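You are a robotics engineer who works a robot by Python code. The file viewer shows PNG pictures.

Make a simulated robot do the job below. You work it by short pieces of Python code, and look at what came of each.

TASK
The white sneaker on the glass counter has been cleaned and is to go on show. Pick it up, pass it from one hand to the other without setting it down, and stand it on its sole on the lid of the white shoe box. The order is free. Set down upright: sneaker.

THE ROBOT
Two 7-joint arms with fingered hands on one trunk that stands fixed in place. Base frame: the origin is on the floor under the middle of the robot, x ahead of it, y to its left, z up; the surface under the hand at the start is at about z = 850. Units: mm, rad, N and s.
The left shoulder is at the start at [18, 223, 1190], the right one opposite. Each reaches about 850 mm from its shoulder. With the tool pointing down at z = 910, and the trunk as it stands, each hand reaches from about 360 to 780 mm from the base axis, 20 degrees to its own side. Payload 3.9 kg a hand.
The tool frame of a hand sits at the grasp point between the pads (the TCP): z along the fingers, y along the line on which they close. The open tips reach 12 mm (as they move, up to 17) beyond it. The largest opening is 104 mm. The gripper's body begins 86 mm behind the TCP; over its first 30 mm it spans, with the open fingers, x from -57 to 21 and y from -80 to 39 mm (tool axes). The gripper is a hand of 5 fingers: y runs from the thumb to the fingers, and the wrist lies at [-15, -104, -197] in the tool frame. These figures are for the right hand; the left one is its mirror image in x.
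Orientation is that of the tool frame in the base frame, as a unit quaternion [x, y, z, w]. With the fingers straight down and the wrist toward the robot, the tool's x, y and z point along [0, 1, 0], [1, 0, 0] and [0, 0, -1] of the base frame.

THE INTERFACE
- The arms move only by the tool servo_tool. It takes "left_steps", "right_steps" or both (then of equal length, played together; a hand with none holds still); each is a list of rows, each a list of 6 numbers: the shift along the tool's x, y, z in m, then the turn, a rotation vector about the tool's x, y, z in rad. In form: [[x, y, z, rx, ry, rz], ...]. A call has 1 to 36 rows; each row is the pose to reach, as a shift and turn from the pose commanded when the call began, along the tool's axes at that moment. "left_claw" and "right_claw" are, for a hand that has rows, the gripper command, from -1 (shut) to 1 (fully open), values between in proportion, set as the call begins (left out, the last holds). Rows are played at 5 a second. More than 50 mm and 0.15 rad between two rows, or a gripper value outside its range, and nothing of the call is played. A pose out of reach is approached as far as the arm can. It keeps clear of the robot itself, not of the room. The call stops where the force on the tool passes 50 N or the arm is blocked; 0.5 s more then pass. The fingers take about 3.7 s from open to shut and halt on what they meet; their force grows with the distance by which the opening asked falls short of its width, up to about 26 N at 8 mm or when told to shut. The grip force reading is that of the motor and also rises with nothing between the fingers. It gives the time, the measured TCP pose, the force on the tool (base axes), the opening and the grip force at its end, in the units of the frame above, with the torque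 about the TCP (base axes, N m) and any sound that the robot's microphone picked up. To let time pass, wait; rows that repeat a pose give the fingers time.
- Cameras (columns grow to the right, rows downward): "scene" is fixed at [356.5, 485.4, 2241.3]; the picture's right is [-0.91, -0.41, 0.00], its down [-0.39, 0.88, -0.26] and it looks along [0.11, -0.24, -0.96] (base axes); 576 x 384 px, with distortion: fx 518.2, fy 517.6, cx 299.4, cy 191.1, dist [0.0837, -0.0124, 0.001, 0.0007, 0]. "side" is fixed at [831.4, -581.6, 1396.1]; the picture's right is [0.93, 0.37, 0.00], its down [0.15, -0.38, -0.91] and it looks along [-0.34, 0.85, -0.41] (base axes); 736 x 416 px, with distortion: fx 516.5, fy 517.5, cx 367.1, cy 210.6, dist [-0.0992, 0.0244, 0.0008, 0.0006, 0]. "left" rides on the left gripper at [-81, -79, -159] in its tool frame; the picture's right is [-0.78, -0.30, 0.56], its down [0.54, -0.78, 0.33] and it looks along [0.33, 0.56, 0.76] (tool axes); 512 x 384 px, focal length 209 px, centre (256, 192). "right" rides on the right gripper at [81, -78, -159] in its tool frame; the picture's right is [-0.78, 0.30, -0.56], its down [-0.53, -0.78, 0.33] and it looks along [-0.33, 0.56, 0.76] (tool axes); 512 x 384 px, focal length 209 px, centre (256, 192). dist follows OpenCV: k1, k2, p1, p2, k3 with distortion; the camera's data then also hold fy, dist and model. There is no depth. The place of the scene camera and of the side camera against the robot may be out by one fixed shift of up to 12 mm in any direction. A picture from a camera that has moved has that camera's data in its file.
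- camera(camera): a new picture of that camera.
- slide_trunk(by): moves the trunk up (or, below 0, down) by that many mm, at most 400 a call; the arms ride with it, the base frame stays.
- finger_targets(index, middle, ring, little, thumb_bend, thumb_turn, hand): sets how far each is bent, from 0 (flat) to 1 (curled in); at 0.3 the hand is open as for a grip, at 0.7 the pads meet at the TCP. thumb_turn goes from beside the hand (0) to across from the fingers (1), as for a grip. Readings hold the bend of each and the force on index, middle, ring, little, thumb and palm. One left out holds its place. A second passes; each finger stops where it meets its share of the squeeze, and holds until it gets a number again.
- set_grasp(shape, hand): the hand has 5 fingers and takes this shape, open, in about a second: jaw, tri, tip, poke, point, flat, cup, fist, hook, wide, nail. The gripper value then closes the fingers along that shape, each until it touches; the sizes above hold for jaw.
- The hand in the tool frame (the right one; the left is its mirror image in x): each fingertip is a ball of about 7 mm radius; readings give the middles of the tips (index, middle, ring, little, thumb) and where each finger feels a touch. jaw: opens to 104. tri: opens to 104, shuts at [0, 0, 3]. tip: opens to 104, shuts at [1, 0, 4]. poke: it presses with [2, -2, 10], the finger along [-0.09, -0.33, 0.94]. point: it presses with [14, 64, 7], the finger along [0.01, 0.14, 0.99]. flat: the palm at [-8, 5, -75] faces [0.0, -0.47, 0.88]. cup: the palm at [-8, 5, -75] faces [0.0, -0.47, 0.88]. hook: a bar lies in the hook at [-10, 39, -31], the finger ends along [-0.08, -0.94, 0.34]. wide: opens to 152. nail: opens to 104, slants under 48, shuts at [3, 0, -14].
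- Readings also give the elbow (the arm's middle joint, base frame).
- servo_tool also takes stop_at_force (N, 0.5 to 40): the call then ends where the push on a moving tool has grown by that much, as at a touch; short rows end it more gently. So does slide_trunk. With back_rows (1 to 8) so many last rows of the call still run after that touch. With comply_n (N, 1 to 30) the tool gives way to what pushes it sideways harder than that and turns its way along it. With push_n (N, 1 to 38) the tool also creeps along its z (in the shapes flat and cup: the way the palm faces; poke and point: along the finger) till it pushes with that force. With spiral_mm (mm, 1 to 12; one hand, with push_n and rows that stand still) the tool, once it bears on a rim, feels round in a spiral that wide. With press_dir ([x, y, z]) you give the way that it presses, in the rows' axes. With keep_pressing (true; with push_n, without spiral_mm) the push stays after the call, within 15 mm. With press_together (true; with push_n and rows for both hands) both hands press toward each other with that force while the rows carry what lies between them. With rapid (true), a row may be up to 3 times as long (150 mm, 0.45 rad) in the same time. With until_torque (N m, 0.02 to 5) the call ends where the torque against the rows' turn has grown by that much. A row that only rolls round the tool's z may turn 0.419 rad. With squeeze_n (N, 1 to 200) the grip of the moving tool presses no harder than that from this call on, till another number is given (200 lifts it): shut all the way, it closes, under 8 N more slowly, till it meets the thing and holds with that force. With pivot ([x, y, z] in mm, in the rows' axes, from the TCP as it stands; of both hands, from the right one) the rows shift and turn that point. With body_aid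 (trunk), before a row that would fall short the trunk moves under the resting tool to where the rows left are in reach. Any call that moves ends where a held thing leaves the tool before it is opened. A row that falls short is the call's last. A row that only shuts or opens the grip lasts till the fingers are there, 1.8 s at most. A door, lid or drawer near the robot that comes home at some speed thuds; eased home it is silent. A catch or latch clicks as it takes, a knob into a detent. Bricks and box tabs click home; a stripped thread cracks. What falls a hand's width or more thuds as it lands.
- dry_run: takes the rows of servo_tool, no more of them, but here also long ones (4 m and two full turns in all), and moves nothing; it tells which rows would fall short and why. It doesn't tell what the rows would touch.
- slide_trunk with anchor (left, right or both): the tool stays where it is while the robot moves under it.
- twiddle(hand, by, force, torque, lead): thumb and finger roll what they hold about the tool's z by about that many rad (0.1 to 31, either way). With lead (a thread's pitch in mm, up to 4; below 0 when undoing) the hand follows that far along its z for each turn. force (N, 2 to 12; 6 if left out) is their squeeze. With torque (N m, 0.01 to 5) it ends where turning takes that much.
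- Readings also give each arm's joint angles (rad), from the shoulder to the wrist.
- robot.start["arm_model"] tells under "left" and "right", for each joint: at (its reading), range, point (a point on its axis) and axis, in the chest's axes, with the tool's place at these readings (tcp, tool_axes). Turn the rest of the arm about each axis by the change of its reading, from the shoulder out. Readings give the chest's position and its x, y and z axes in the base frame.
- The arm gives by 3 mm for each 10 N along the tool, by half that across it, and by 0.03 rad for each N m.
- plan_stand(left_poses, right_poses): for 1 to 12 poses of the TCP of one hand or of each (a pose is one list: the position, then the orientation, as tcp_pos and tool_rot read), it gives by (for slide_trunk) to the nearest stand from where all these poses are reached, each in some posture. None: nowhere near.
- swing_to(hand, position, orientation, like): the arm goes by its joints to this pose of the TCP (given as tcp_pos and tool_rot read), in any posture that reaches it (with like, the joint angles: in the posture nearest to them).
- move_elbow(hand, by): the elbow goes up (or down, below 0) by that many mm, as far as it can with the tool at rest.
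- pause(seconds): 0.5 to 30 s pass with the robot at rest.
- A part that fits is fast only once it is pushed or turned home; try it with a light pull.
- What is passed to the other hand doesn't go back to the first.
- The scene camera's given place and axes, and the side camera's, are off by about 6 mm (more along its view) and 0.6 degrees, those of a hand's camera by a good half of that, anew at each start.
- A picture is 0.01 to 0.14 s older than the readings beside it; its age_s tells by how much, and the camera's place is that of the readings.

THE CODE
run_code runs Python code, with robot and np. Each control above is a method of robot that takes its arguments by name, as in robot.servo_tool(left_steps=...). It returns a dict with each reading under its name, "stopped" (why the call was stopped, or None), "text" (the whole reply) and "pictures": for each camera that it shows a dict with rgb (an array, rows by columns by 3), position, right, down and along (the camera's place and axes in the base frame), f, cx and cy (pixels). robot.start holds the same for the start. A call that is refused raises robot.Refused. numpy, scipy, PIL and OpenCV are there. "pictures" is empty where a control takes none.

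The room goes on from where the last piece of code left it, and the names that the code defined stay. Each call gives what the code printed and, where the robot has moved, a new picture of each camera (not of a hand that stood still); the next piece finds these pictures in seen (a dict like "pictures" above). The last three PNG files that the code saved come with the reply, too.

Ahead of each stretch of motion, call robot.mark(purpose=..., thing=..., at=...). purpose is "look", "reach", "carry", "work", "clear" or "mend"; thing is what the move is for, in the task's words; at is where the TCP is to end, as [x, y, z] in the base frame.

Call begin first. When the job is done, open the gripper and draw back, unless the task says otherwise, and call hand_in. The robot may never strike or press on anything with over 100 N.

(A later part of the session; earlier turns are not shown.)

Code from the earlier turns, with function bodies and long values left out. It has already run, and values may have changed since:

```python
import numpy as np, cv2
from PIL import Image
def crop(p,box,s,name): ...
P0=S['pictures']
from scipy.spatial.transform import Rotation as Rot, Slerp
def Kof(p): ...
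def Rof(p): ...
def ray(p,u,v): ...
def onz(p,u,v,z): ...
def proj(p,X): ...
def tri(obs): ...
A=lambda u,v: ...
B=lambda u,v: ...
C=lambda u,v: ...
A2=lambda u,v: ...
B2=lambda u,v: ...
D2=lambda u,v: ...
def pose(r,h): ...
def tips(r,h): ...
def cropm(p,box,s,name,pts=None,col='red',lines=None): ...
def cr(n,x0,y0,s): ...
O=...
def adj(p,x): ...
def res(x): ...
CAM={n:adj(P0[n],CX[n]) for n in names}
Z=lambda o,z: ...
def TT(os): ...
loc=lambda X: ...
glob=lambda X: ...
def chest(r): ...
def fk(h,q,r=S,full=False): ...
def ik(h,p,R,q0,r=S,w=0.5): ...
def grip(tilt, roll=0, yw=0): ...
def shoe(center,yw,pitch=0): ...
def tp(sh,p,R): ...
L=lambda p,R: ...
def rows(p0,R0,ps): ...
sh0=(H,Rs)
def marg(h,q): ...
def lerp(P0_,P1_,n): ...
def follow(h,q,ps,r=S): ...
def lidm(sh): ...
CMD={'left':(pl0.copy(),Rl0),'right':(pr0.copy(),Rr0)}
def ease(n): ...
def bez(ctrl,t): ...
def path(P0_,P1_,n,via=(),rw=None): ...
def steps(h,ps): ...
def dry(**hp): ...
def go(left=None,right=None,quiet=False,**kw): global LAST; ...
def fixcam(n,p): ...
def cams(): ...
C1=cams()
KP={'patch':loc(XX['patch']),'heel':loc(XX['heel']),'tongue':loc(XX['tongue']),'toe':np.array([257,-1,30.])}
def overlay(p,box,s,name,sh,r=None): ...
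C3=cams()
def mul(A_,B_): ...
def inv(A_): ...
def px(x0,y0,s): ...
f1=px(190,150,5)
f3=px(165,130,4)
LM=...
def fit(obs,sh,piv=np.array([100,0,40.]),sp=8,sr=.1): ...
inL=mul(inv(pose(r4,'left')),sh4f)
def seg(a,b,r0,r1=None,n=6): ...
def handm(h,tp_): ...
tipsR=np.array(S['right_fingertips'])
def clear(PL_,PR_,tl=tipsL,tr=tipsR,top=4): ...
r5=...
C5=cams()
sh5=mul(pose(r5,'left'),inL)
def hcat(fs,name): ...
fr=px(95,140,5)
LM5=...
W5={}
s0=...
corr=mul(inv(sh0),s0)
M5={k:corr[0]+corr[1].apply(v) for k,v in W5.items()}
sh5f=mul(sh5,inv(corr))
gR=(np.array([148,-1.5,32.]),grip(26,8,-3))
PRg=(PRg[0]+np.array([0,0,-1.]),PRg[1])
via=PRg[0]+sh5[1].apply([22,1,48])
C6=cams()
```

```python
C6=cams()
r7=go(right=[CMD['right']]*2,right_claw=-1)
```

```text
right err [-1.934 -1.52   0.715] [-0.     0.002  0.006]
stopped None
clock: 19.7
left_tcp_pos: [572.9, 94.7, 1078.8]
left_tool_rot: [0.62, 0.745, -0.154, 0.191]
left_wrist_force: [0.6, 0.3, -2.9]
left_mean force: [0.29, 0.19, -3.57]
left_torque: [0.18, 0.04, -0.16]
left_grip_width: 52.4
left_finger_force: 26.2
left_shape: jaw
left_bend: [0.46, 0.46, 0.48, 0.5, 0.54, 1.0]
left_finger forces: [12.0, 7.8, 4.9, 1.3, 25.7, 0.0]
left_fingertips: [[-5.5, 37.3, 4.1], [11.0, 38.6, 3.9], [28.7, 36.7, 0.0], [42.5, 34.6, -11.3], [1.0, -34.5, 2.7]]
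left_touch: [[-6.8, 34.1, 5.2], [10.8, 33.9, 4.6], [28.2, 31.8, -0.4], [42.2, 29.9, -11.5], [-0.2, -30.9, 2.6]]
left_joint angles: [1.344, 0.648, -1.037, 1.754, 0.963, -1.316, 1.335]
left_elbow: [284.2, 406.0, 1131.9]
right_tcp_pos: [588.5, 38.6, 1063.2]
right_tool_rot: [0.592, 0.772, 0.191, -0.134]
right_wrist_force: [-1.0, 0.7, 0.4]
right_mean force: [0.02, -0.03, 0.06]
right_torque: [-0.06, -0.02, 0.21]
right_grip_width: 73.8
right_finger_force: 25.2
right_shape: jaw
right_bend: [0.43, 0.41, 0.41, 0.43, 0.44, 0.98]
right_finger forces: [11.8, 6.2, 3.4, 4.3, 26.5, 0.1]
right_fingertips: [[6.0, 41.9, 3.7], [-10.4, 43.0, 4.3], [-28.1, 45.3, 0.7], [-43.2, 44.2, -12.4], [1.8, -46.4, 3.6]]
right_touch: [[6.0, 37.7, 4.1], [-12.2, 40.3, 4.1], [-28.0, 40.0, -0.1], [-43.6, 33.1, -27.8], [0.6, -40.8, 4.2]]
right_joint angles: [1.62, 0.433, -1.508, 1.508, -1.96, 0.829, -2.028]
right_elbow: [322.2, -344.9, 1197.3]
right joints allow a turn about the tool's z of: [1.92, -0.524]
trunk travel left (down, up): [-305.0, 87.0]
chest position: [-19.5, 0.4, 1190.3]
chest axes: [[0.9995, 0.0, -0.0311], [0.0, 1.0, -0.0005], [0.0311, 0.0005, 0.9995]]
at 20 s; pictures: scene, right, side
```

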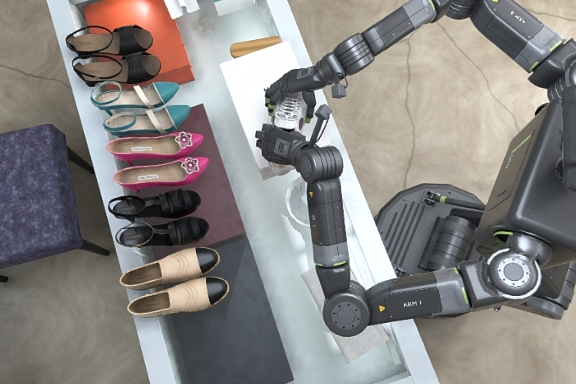

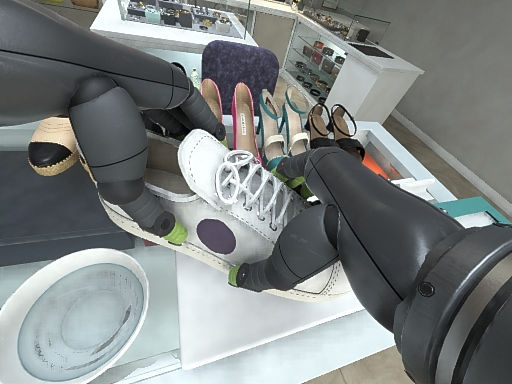

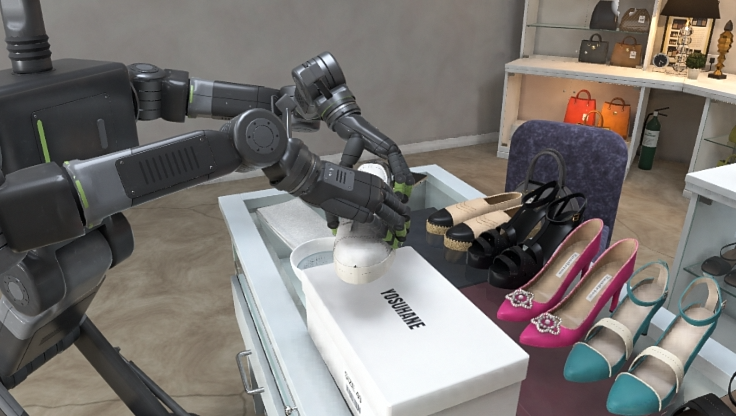

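```python
C7=cams()
pL0,RL0=CMD['left']
back=(np.array([470,290,1215.]),RL0)
pL=path(CMD['left'],back,13,via=[pL0+RL0.apply([0,0,-75]),pL0+RL0.apply([10,0,-150])])
print([np.round(sh5[1].inv().apply(p-sh5[0])).tolist() for p,R in pL[:7]])
print([clear(P,pose(r7,'right'),tl=tipsR)[0] for P in pL[:6]])
if dry(left=pL):
    robot.mark(purpose='clear',thing='white sneaker',at=[float(x) for x in back[0]])
    r8=go(left=[CMD['left']]*2,left_claw=1,quiet=True)
    print({k:r8.get(k) for k in('left_grip_width','left_finger forces','left_mean force','right_mean force','right_torque','right_grip_width','right_finger forces')})
    if r8['left_grip_width']>95 and r8['right_grip_width']>62 and r8['right_finger_force']>15 and max(r8['left_finger forces'])<0.8:
        r9=go(left=pL)
```

```text
[[89.0, -4.0, 49.0], [84.0, -3.0, 57.0], [76.0, -3.0, 71.0], [65.0, -3.0, 88.0], [51.0, -3.0, 107.0], [32.0, -5.0, 126.0], [8.0, -8.0, 144.0]]
[(28, 'index', 'index'), (35, 'index', 'index'), (47, 'index', 'index'), (63, 'index', 'index'), (84, 'index', 'index'), (108, 'index', 'index')]
left (np.float64(32.7), 0.0)
every row is in reach
left fingertips at the last pose, as now bent (base frame): [[507.0, 289.0, 1216.0], [505.0, 304.0, 1208.0], [500.0, 320.0, 1203.0], [495.0, 338.0, 1207.0], [434.0, 282.0, 1213.0]]
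left err [-1.084 -0.85   2.277] [-0.001 -0.001 -0.004]
stopped None
{'left_grip_width': 95.5, 'left_finger forces': [0.0, 0.1, 0.0, 0.0, 0.1, 0.0], 'left_mean force': [0.56, 0.08, -0.42], 'right_mean force': [-0.42, -0.13, -0.14], 'right_torque': [-0.06, -0.01, 0.0], 'right_grip_width': 69.9, 'right_finger forces': [11.7, 6.1, 3.3, 5.5, 26.5, 0.0]}
left err [-1.3  0.1  0.3] [-0.001 -0.001 -0.004]
stopped None
clock: 25.7
left_tcp_pos: [468.7, 290.1, 1215.3]
left_tool_rot: [0.62, 0.745, -0.155, 0.19]
left_wrist_force: [0.2, 0.4, -1.1]
left_torque: [-0.01, 0.04, -0.01]
left_grip_width: 95.5
left_finger_force: 0.1
left_shape: jaw
left_bend: [0.31, 0.3, 0.3, 0.32, 0.35, 0.97]
left_finger forces: [0.0, 0.0, 0.0, 0.0, 0.1, 0.0]
left_fingertips: [[-6.2, 58.7, 3.9], [11.3, 58.6, 3.6], [28.0, 59.9, -0.6], [43.6, 55.4, -17.6], [-0.3, -60.1, 1.1]]
left_joint angles: [1.478, 1.157, -0.745, 1.866, 1.491, -1.508, 1.018]
left_elbow: [162.0, 517.3, 1185.9]
right_tcp_pos: [589.0, 39.9, 1062.2]
right_tool_rot: [0.594, 0.77, 0.191, -0.132]
right_wrist_force: [0.5, 0.3, 0.0]
right_torque: [-0.07, -0.06, -0.01]
right_grip_width: 69.6
right_finger_force: 26.3
right_shape: jaw
right_bend: [0.43, 0.41, 0.41, 0.43, 0.47, 0.99]
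right_finger forces: [11.7, 6.1, 3.4, 6.4, 27.7, 0.0]
right_fingertips: [[6.0, 41.9, 3.7], [-10.4, 43.0, 4.3], [-27.7, 44.9, -0.1], [-43.2, 44.2, -12.4], [1.2, -45.7, 3.2]]
right_touch: [[4.4, 37.4, 3.4], [-11.9, 40.7, 2.7], [-27.8, 39.7, -0.1], [-44.4, 32.6, -27.7], [-0.5, -40.4, 3.0]]
right_joint angles: [1.618, 0.433, -1.51, 1.504, -1.967, 0.827, -2.021]
right_elbow: [324.9, -344.7, 1195.5]
left joints allow a turn about the tool's z of: [2.269, -2.269]
trunk travel left (down, up): [-305.0, 87.0]
chest position: [-18.0, 1.3, 1191.0]
chest axes: [[0.9995, -0.0001, -0.0303], [0.0, 1.0, -0.0014], [0.0303, 0.0014, 0.9995]]
at 26 s; pictures: scene, right, left, side
```

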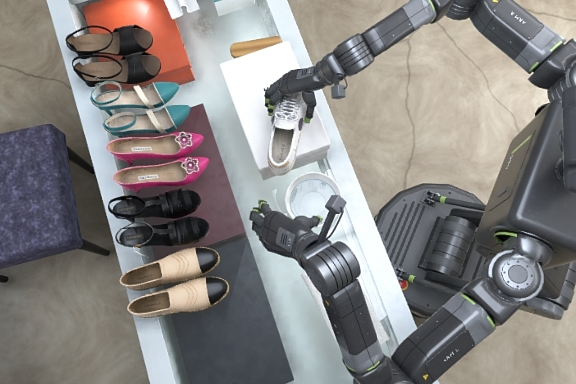

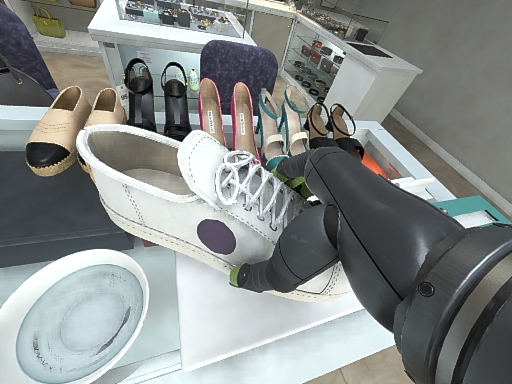

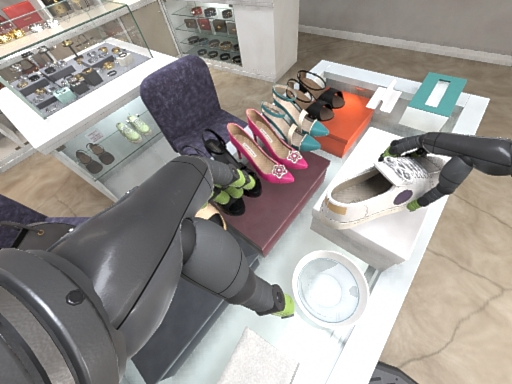

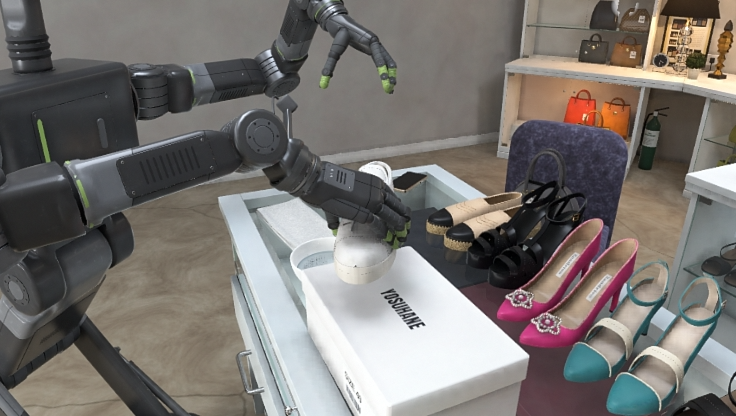

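```python
C9=cams()
overlay(C9['right'],(65,110,365,320),4,'a.png',sh5f,r9)
overlay(C9['left'],(300,120,480,280),5,'b.png',sh5f,r9)
overlay(C9['side'],(300,150,420,295),6,'c1.png',sh5f,r9)
overlay(C9['scene'],(250,70,330,185),8,'c2.png',sh5f,r9)
hcat(['c1.png','c2.png'],'c.png')
```

```text
at 26 s; pictures: a.png, b.png, c.png
```

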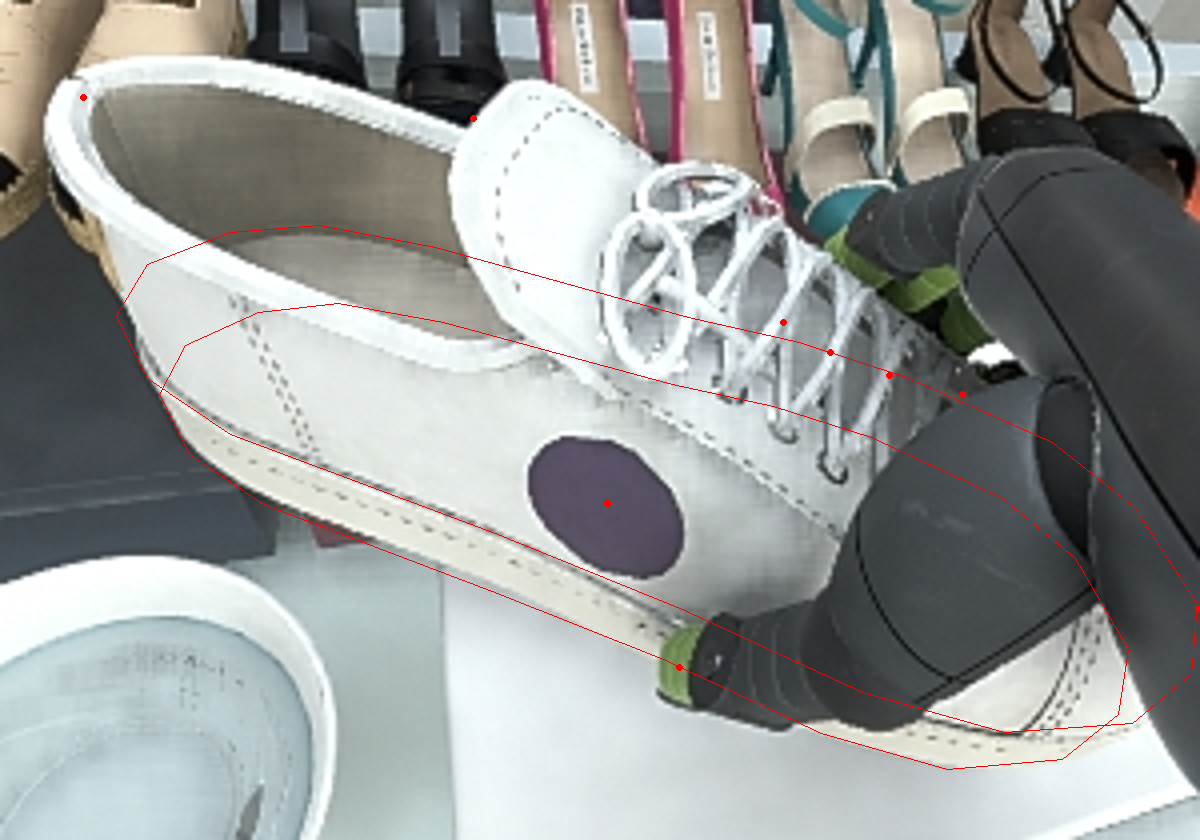

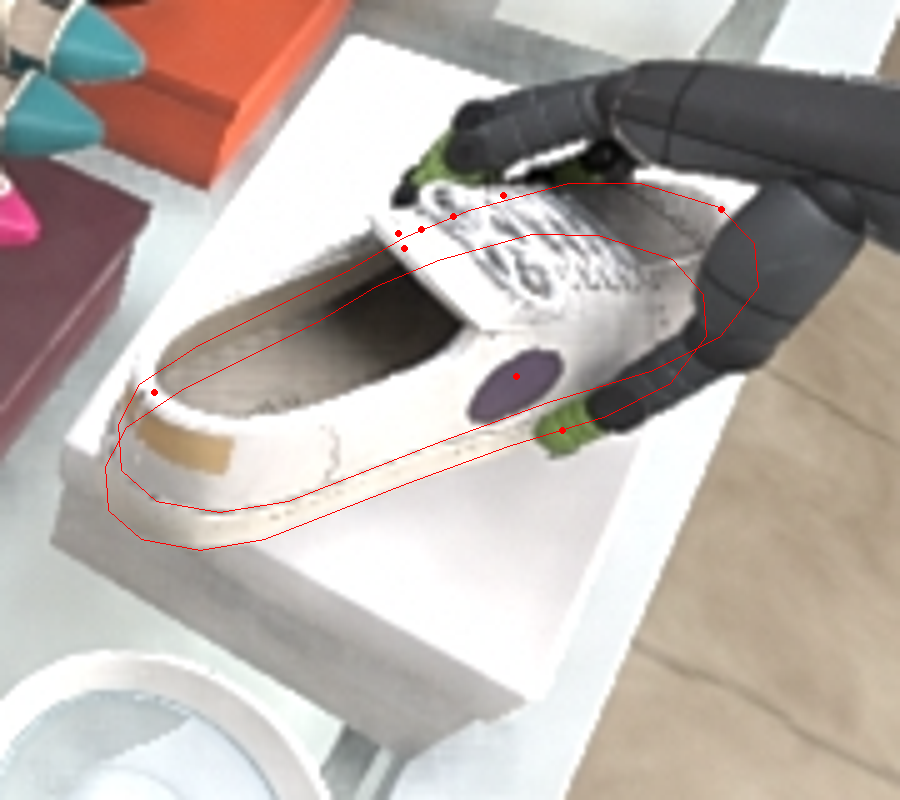

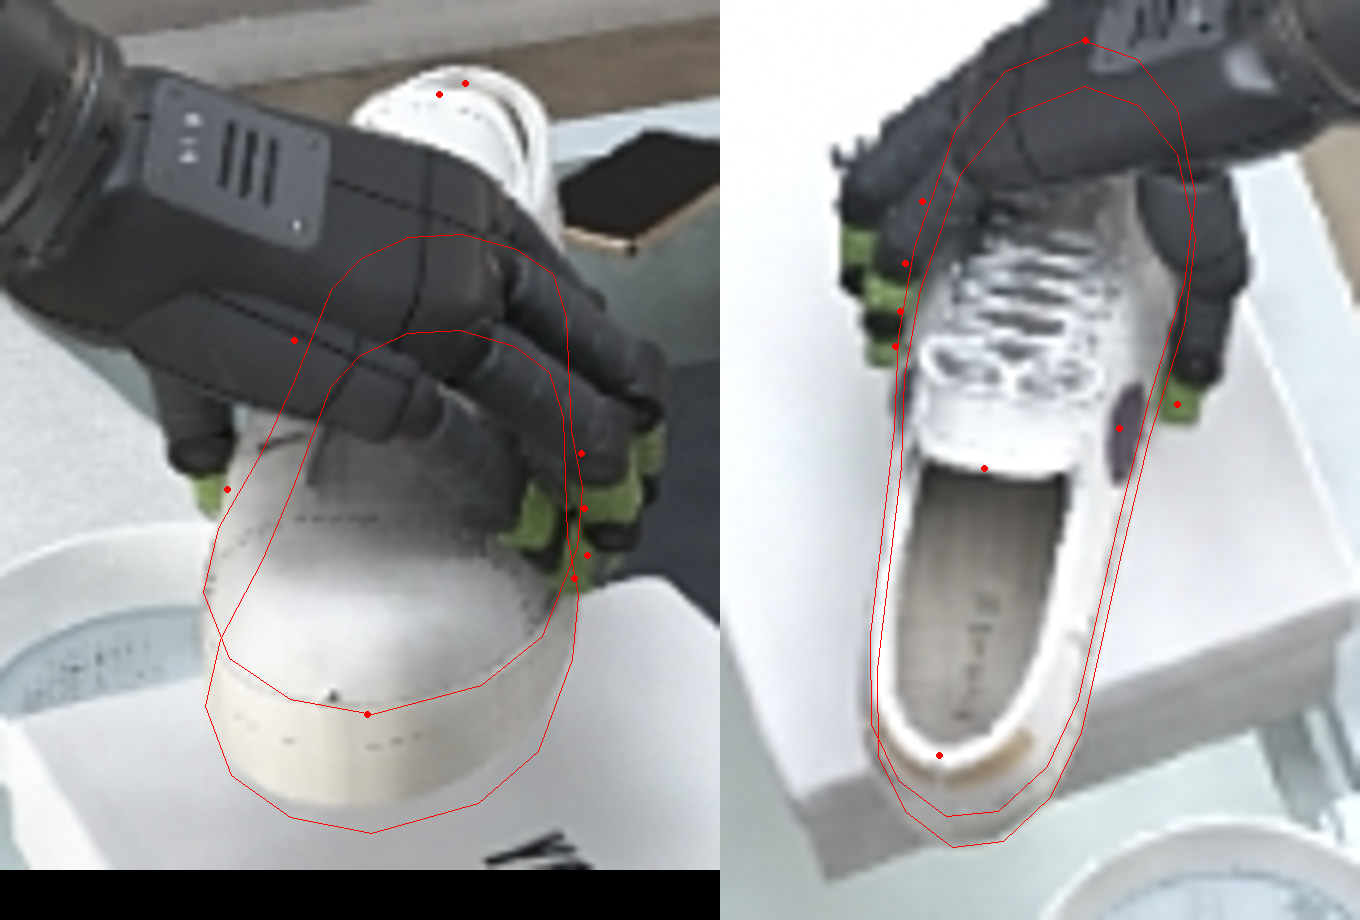

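```python
f9=px(65,110,4);g9=px(300,120,5)
ob=[(C9['right'],M5[k],f9(*uv)) for k,uv in {'e1':(731,392),'e2':(784,430),'e3':(832,469),'patch':(606,506),'corner':(527,345),'loop':(695,195)}.items()]
ob+=[(C9['left'],M5['patch'],g9(515,386)),(C9['left'],KP['heel'],g9(150,392)),(C9['right'],KP['heel'],f9(78,85)),(C9['scene'],KP['heel'],px(250,70,8)(941-720,757))]
sh9=fit(ob,sh5f,sp=4,sr=.04);print(sh9[1].as_euler('ZYX',degrees=True),sh9[0]+sh9[1].apply([128,-1,0]))
print('NL',tri([(C9['left'],*g9(540,700)),(C5['left'],332,347),(C5['right'],164,347),(C9['right'],181,367)]+[(CAM[n],u,v) for n,u,v in O['NL']]))
print('FR',tri([(C9['left'],*g9(354,33)),(C5['left'],318,122)]+[(CAM[n],u,v) for n,u,v in O['FR']]))
print('FL',tri([(C9['left'],*g9(66,437))]+[(CAM[n],u,v) for n,u,v in O['FL']]))
print('NR',tri([(C5['left'],*f3(1047,127))]+[(CAM[n],u,v) for n,u,v in O['NR']]))
inR=mul(inv(pose(r9,'right')),sh9);gRa=inv(inR)
print('tips in shoe',gRa[0]+gRa[1].apply(np.array(r9['right_fingertips'])))
for cen,yw in(([649,-3],-63),([649,-3],-65),([650,-3],-67)):
    fin=shoe(cen+[972],yw);PF=mul(fin,gRa);PA=(PF[0]+[0,0,13],PF[1])
    ps=path(CMD['right'],PA,9,via=[PA[0]+[0,0,42]])
    print(cen,yw,lidm(fin),follow('right',np.array(r9['right_joint angles']),ps+[PF],r9));dry(right=ps+[(PF[0]-[0,0,6],PF[1])])
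```

```text
fit [ 0.204 -0.316  1.728] [-0.019  1.054  0.166] rms px 0.9731959750208877
[-73.925   2.034  -0.821] [ 583.78    61.163 1033.195]
NL (array([477.953,  35.228, 969.231]), array([1.495, 3.327, 2.595, 0.481, 1.088, 0.839, 0.229]))
FR (array([838.102, -47.367, 971.438]), array([0.675, 2.457, 0.483, 0.685, 1.975, 0.086]))
FL (array([615.213, 174.688, 971.542]), array([0.75 , 1.687, 0.837, 1.502, 0.487]))
NR (array([ 700.657, -186.093,  971.67 ]), array([3.491, 2.684, 0.215, 3.495]))
tips in shoe [[143.963  39.556  35.215]
 [158.825  40.99   28.316]
 [176.528  42.424  25.705]
 [195.57   39.996  30.557]
 [144.184 -46.903  20.321]]
[649, -3] -63 [26. 43. 28. 43.] (array([ 1.451,  0.397, -1.387,  1.083, -1.546,  0.746, -2.869]), np.float64(0.0), np.float64(0.13))
right (np.float64(20.8), 0.034)
every row is in reach
right fingertips at the last pose, as now bent (base frame): [[691.0, 1.0, 1001.0], [700.0, -12.0, 995.0], [708.0, -27.0, 992.0], [714.0, -45.0, 997.0], [614.0, -39.0, 987.0]]
[649, -3] -65 [27. 44. 26. 40.] (array([ 1.461,  0.41 , -1.414,  1.118, -1.591,  0.725, -2.782]), np.float64(0.0), np.float64(0.22))
right (np.float64(20.7), 0.028)
every row is in reach
right fingertips at the last pose, as now bent (base frame): [[691.0, -1.0, 1001.0], [700.0, -14.0, 995.0], [707.0, -29.0, 992.0], [713.0, -48.0, 997.0], [612.0, -38.0, 986.0]]
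[650, -3] -67 [29. 45. 24. 37.] (array([ 1.471,  0.418, -1.438,  1.144, -1.638,  0.708, -2.698]), np.float64(0.0), np.float64(0.3))
right (np.float64(20.8), 0.022)
every row is in reach
right fingertips at the last pose, as now bent (base frame): [[692.0, -2.0, 1001.0], [700.0, -16.0, 994.0], [707.0, -31.0, 991.0], [712.0, -50.0, 997.0], [612.0, -37.0, 986.0]]
at 29 s; pictures: scene, side
```

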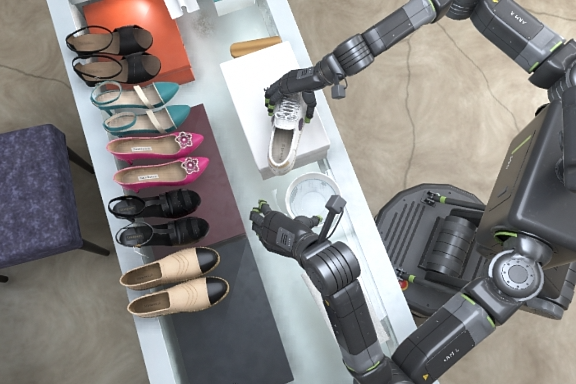

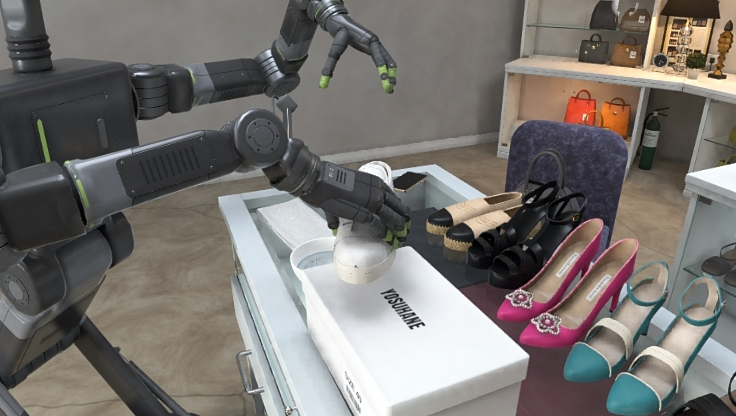

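```python
piv=np.array([128,0,30.]);Rc=Rot.from_euler('y',-0.6,degrees=True)
sh9b=mul(sh9,(piv-Rc.apply(piv),Rc));inR=mul(inv(pose(r9,'right')),sh9b);gRa=inv(inR)
fin=shoe([651,-3,971.5],-64.5);PF=mul(fin,gRa);PA=(PF[0]+[0,0,11],PF[1])
ps=path(CMD['right'],PA,9,via=[PA[0]+[-5,5,45]])
dn=[(PA[0]-[0,0,d],PA[1]) for d in np.arange(2,19,2)]
if dry(right=ps+dn):
    robot.mark(purpose='carry',thing='white sneaker',at=[float(x) for x in PF[0]])
    r10=go(right=ps,quiet=True);print(r10['right_tcp_pos'],r10['right_wrist_force'],r10['right_torque'],r10['right_finger forces'],r10['right_joint angles'])
    if not r10['stopped'] and np.linalg.norm(pose(r10,'right')[0]-PA[0])<5:
        r11=go(right=dn,stop_at_force=3.5)
        s_=mul(pose(r11,'right'),inR);print('sole',s_[0]+s_[1].apply([128,-1,0]),s_[1].as_euler('ZYX',degrees=True))
```

```text
right (np.float64(20.3), 0.029)
every row is in reach
right fingertips at the last pose, as now bent (base frame): [[693.0, 0.0, 999.0], [702.0, -13.0, 993.0], [710.0, -29.0, 990.0], [715.0, -47.0, 995.0], [615.0, -39.0, 984.0]]
right err [-1.496  0.059  0.67 ] [-0.005  0.     0.001]
stopped None
[657.3, -22.3, 1012.7] [0.9, -0.4, -0.9] [-0.07, -0.04, 0.02] [12.2, 6.3, 3.8, 3.5, 25.9, 0.1] [1.482, 0.414, -1.41, 1.11, -1.553, 0.744, -2.806]
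right err [-1.496 -0.741  5.37 ] [-0.003  0.006  0.002]
stopped stopped in row 9 (right hand): the force on the tool changed by as much as was asked; the commanded pose now lies on the row's line, as far along as the tool got
clock: 36.5
left_tcp_pos: [468.8, 289.8, 1215.3]
left_tool_rot: [0.62, 0.745, -0.156, 0.19]
left_wrist_force: [-0.4, -0.1, 0.1]
left_torque: [0.03, 0.0, 0.03]
left_grip_width: 95.5
left_finger_force: 0.1
left_shape: jaw
left_bend: [0.31, 0.3, 0.3, 0.31, 0.35, 0.97]
left_finger forces: [0.1, 0.0, 0.0, 0.1, 0.0, 0.0]
left_fingertips: [[-6.2, 58.7, 3.9], [11.3, 58.6, 3.6], [28.0, 59.9, -0.6], [42.9, 56.0, -19.1], [-0.3, -60.1, 1.1]]
left_joint angles: [1.478, 1.157, -0.745, 1.866, 1.491, -1.508, 1.016]
left_elbow: [164.8, 519.1, 1188.5]
right_tcp_pos: [657.3, -23.1, 999.4]
right_tool_rot: [0.528, 0.82, 0.176, -0.135]
right_wrist_force: [1.3, -1.2, 1.6]
right_torque: [-0.08, 0.15, 0.15]
right_grip_width: 70.0
right_finger_force: 25.9
right_shape: jaw
right_bend: [0.43, 0.41, 0.41, 0.43, 0.47, 0.98]
right_finger forces: [11.8, 6.5, 3.2, 5.6, 26.3, 0.0]
right_fingertips: [[6.0, 41.9, 3.7], [-10.4, 43.0, 4.3], [-28.3, 45.3, -0.4], [-41.8, 43.9, -12.8], [0.1, -46.3, 2.7]]
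right_touch: [[6.5, 38.9, 4.5], [-12.2, 40.2, 3.8], [-28.3, 39.8, -0.1], [-43.6, 33.0, -27.4], [0.4, -41.1, 2.7]]
right_joint angles: [1.459, 0.407, -1.41, 1.093, -1.55, 0.731, -2.829]
right_elbow: [323.0, -331.9, 1150.7]
right joints allow a turn about the tool's z of: [1.571, 0.0]
trunk travel left (down, up): [-305.0, 86.0]
chest position: [-18.2, 0.8, 1191.0]
chest axes: [[0.9995, -0.0001, -0.03], [0.0001, 1.0, -0.001], [0.03, 0.001, 0.9995]]
stopped in row 9 (right hand): the force on the tool changed by as much as was asked; the commanded pose now lies on the row's line, as far along as the tool got
sole [649.284  -3.858 969.852] [-64.38   -0.027  -0.398]
at 37 s; pictures: scene, right, side
```

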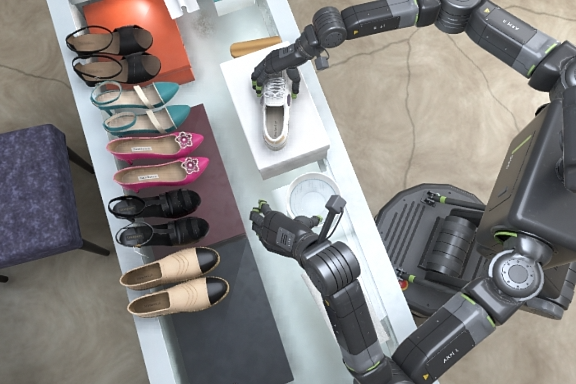

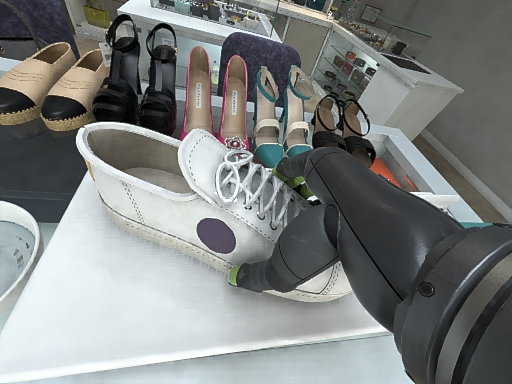

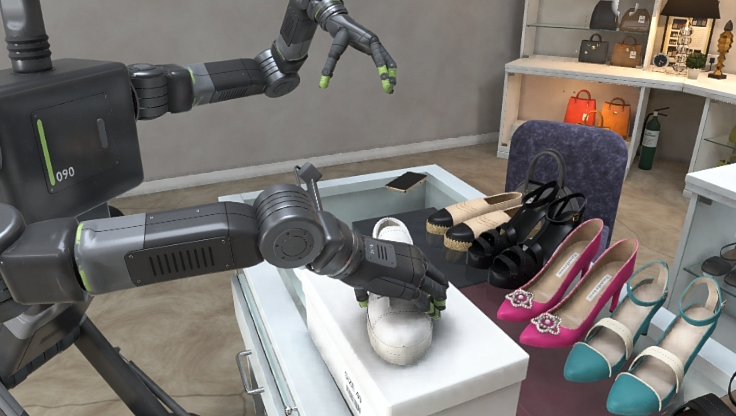

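```python
shF=mul(pose(r11,'right'),inR);p0,R0=CMD['right']
end=(np.array([530,-135,1205.]),Rot.from_euler('z',-10,degrees=True)*R0)
pR=path(CMD['right'],end,13,via=[p0+shF[1].apply([15,8,95]),p0+shF[1].apply([30,5,175])],rw=[0,0,0.3,1])
for p,R in pR[:8]:print(np.round(shF[1].inv().apply(p+R.apply(tipsR)-shF[0])).tolist())
if dry(right=pR):
    robot.mark(purpose='clear',thing='white sneaker',at=[float(x) for x in end[0]])
    r12=go(right=[CMD['right']]*2,right_claw=1,quiet=True)
    print({k:r12.get(k) for k in('right_mean force','right_torque','right_grip_width','right_finger forces','right_fingertips')})
    if r12['right_grip_width']>92 and max(r12['right_finger forces'])<1:
        r13=go(right=pR)
```

```text
[[145.0, 56.0, 42.0], [161.0, 57.0, 35.0], [178.0, 57.0, 31.0], [200.0, 52.0, 41.0], [145.0, -60.0, 23.0]]
[[147.0, 56.0, 55.0], [163.0, 58.0, 47.0], [179.0, 58.0, 43.0], [202.0, 53.0, 53.0], [147.0, -59.0, 35.0]]
[[150.0, 57.0, 73.0], [166.0, 59.0, 66.0], [183.0, 59.0, 62.0], [205.0, 54.0, 72.0], [150.0, -58.0, 54.0]]
[[155.0, 57.0, 97.0], [170.0, 59.0, 90.0], [187.0, 58.0, 86.0], [209.0, 54.0, 96.0], [154.0, -58.0, 78.0]]
[[160.0, 54.0, 124.0], [175.0, 56.0, 117.0], [192.0, 55.0, 113.0], [215.0, 50.0, 123.0], [158.0, -61.0, 105.0]]
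[[166.0, 46.0, 152.0], [182.0, 48.0, 144.0], [199.0, 46.0, 141.0], [221.0, 41.0, 151.0], [163.0, -69.0, 133.0]]
[[173.0, 31.0, 178.0], [188.0, 32.0, 170.0], [205.0, 31.0, 166.0], [227.0, 25.0, 176.0], [167.0, -84.0, 158.0]]
[[180.0, 8.0, 200.0], [195.0, 9.0, 192.0], [212.0, 7.0, 188.0], [234.0, 1.0, 198.0], [171.0, -107.0, 180.0]]
right (np.float64(34.3), 0.027)
every row is in reach
right fingertips at the last pose, as now bent (base frame): [[568.0, -119.0, 1208.0], [574.0, -134.0, 1201.0], [579.0, -149.0, 1198.0], [582.0, -169.0, 1203.0], [484.0, -143.0, 1193.0]]
right err [-0.8  0.4 -2. ] [ 0.001 -0.006  0.   ]
stopped None
{'right_mean force': [0.67, -0.27, 0.27], 'right_torque': [0.0, 0.0, 0.04], 'right_grip_width': 102.9, 'right_finger forces': [0.0, 0.0, 0.0, 0.0, 0.1, 0.1], 'right_fingertips': [[6.3, 54.2, 3.9], [-11.4, 58.8, 3.8], [-28.0, 59.6, 0.0], [-43.3, 57.0, -18.9], [1.0, -60.3, 1.4]]}
right err [-2.2  0.3 -2.7] [ 0.004 -0.008 -0.004]
stopped None
clock: 44.3
left_tcp_pos: [468.4, 288.4, 1216.2]
left_tool_rot: [0.62, 0.745, -0.156, 0.19]
left_wrist_force: [-0.2, 0.1, 0.1]
left_torque: [-0.03, 0.02, -0.01]
left_grip_width: 95.5
left_finger_force: 0.0
left_shape: jaw
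left_bend: [0.31, 0.3, 0.3, 0.31, 0.35, 0.97]
left_finger forces: [0.0, 0.0, 0.0, 0.0, 0.0, 0.1]
left_fingertips: [[-6.2, 58.7, 3.9], [11.3, 58.6, 3.6], [28.0, 59.9, -0.6], [42.9, 56.0, -19.1], [-0.3, -60.1, 1.1]]
left_joint angles: [1.471, 1.159, -0.747, 1.866, 1.489, -1.503, 1.014]
left_elbow: [163.8, 520.0, 1189.2]
right_tcp_pos: [527.8, -134.7, 1202.3]
right_tool_rot: [0.598, 0.77, 0.191, -0.117]
right_wrist_force: [-0.7, 1.4, -0.6]
right_torque: [-0.03, -0.04, 0.01]
right_grip_width: 102.9
right_finger_force: 0.0
right_shape: jaw
right_bend: [0.33, 0.3, 0.3, 0.3, 0.3, 0.97]
right_finger forces: [0.0, 0.2, 0.1, 0.1, 0.0, 0.0]
right_fingertips: [[6.3, 54.2, 3.9], [-11.4, 58.8, 3.8], [-28.0, 59.6, 0.0], [-43.3, 57.0, -18.9], [1.0, -60.3, 1.4]]
right_joint angles: [1.829, 0.89, -1.347, 1.74, -1.573, 1.07, -2.32]
right_elbow: [228.6, -464.7, 1247.5]
right joints allow a turn about the tool's z of: [2.443, -0.349]
trunk travel left (down, up): [-305.0, 86.0]
chest position: [-21.0, 0.0, 1192.5]
chest axes: [[0.9996, 0.0, -0.0283], [0.0, 1.0, -0.0005], [0.0283, 0.0005, 0.9996]]
at 44 s; pictures: scene, right, side
```

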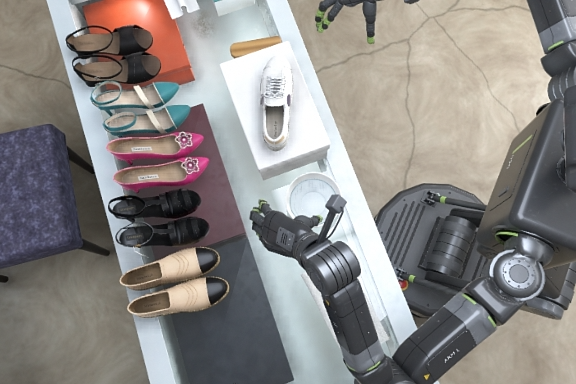

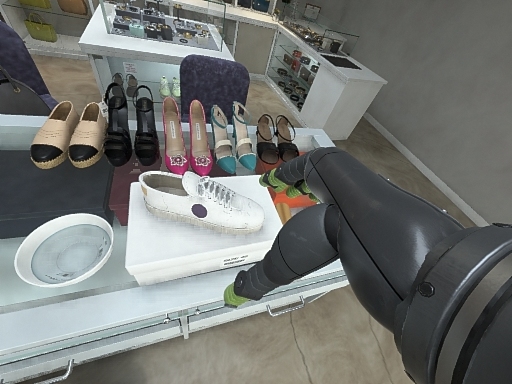

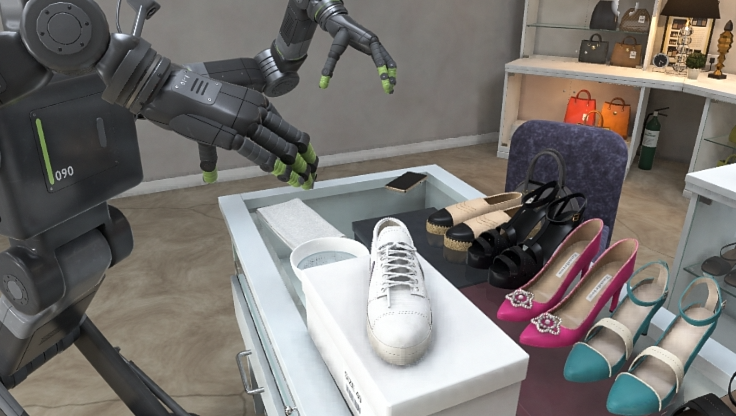

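```python
CF=cams()
overlay(CF['right'],(110,150,300,300),5,'a.png',shF,r13)
for n,f in(('side','b.png'),('scene','c.png')):
    d=np.abs(cv2.GaussianBlur(CF[n]['rgb'],(3,3),0).astype(int)-cv2.GaussianBlur(P0[n]['rgb'],(3,3),0).astype(int))
    Image.fromarray(np.clip(d*3,0,255).astype('uint8')).save(f)
print(lidm(shF))
```

```text
[28. 43. 26. 42.]
at 44 s; pictures: a.png, b.png, c.png
```

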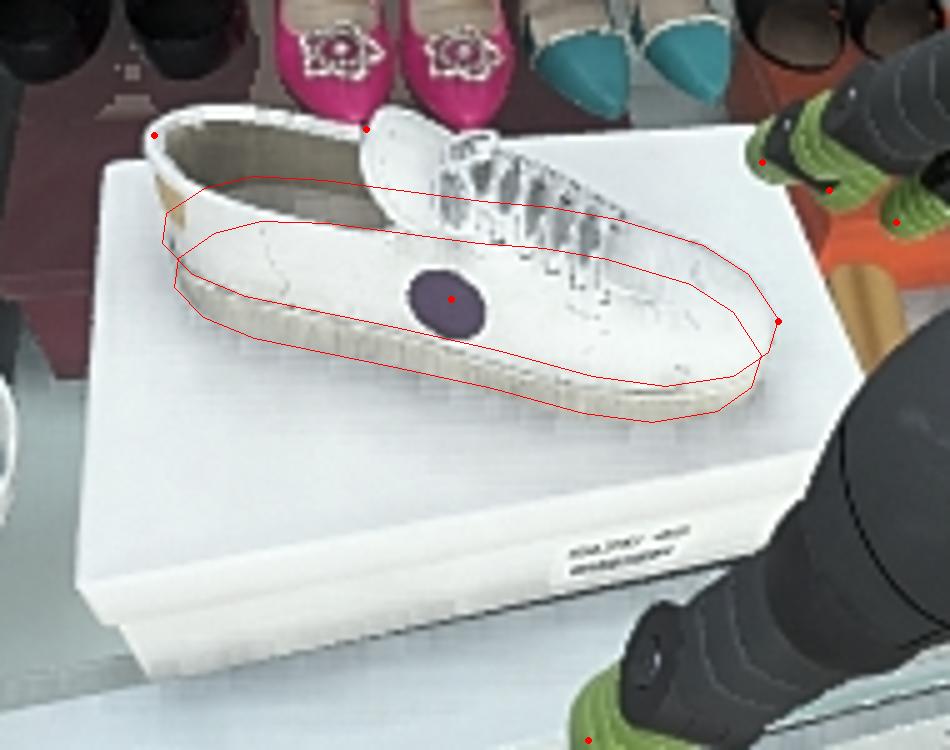

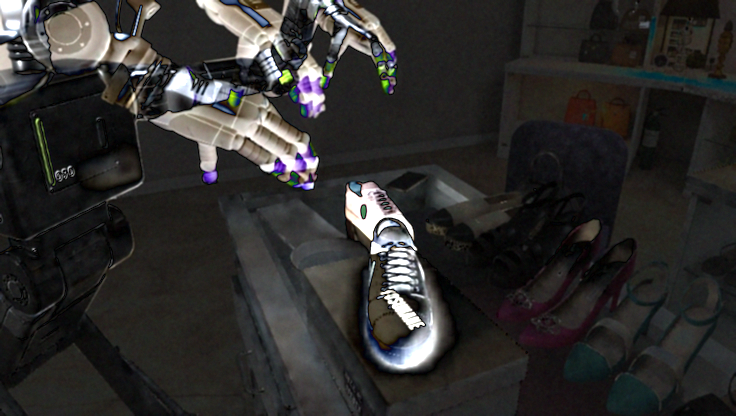

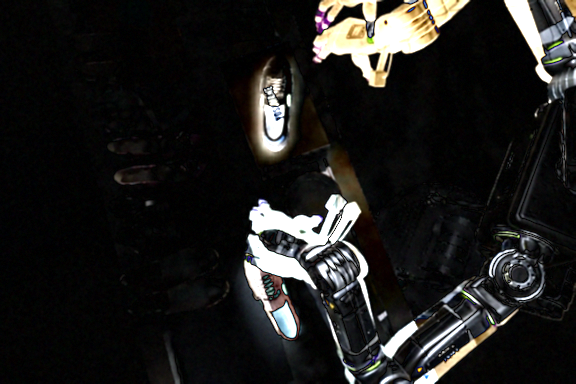

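Request:
hand_in()

```text
Handed in.
```

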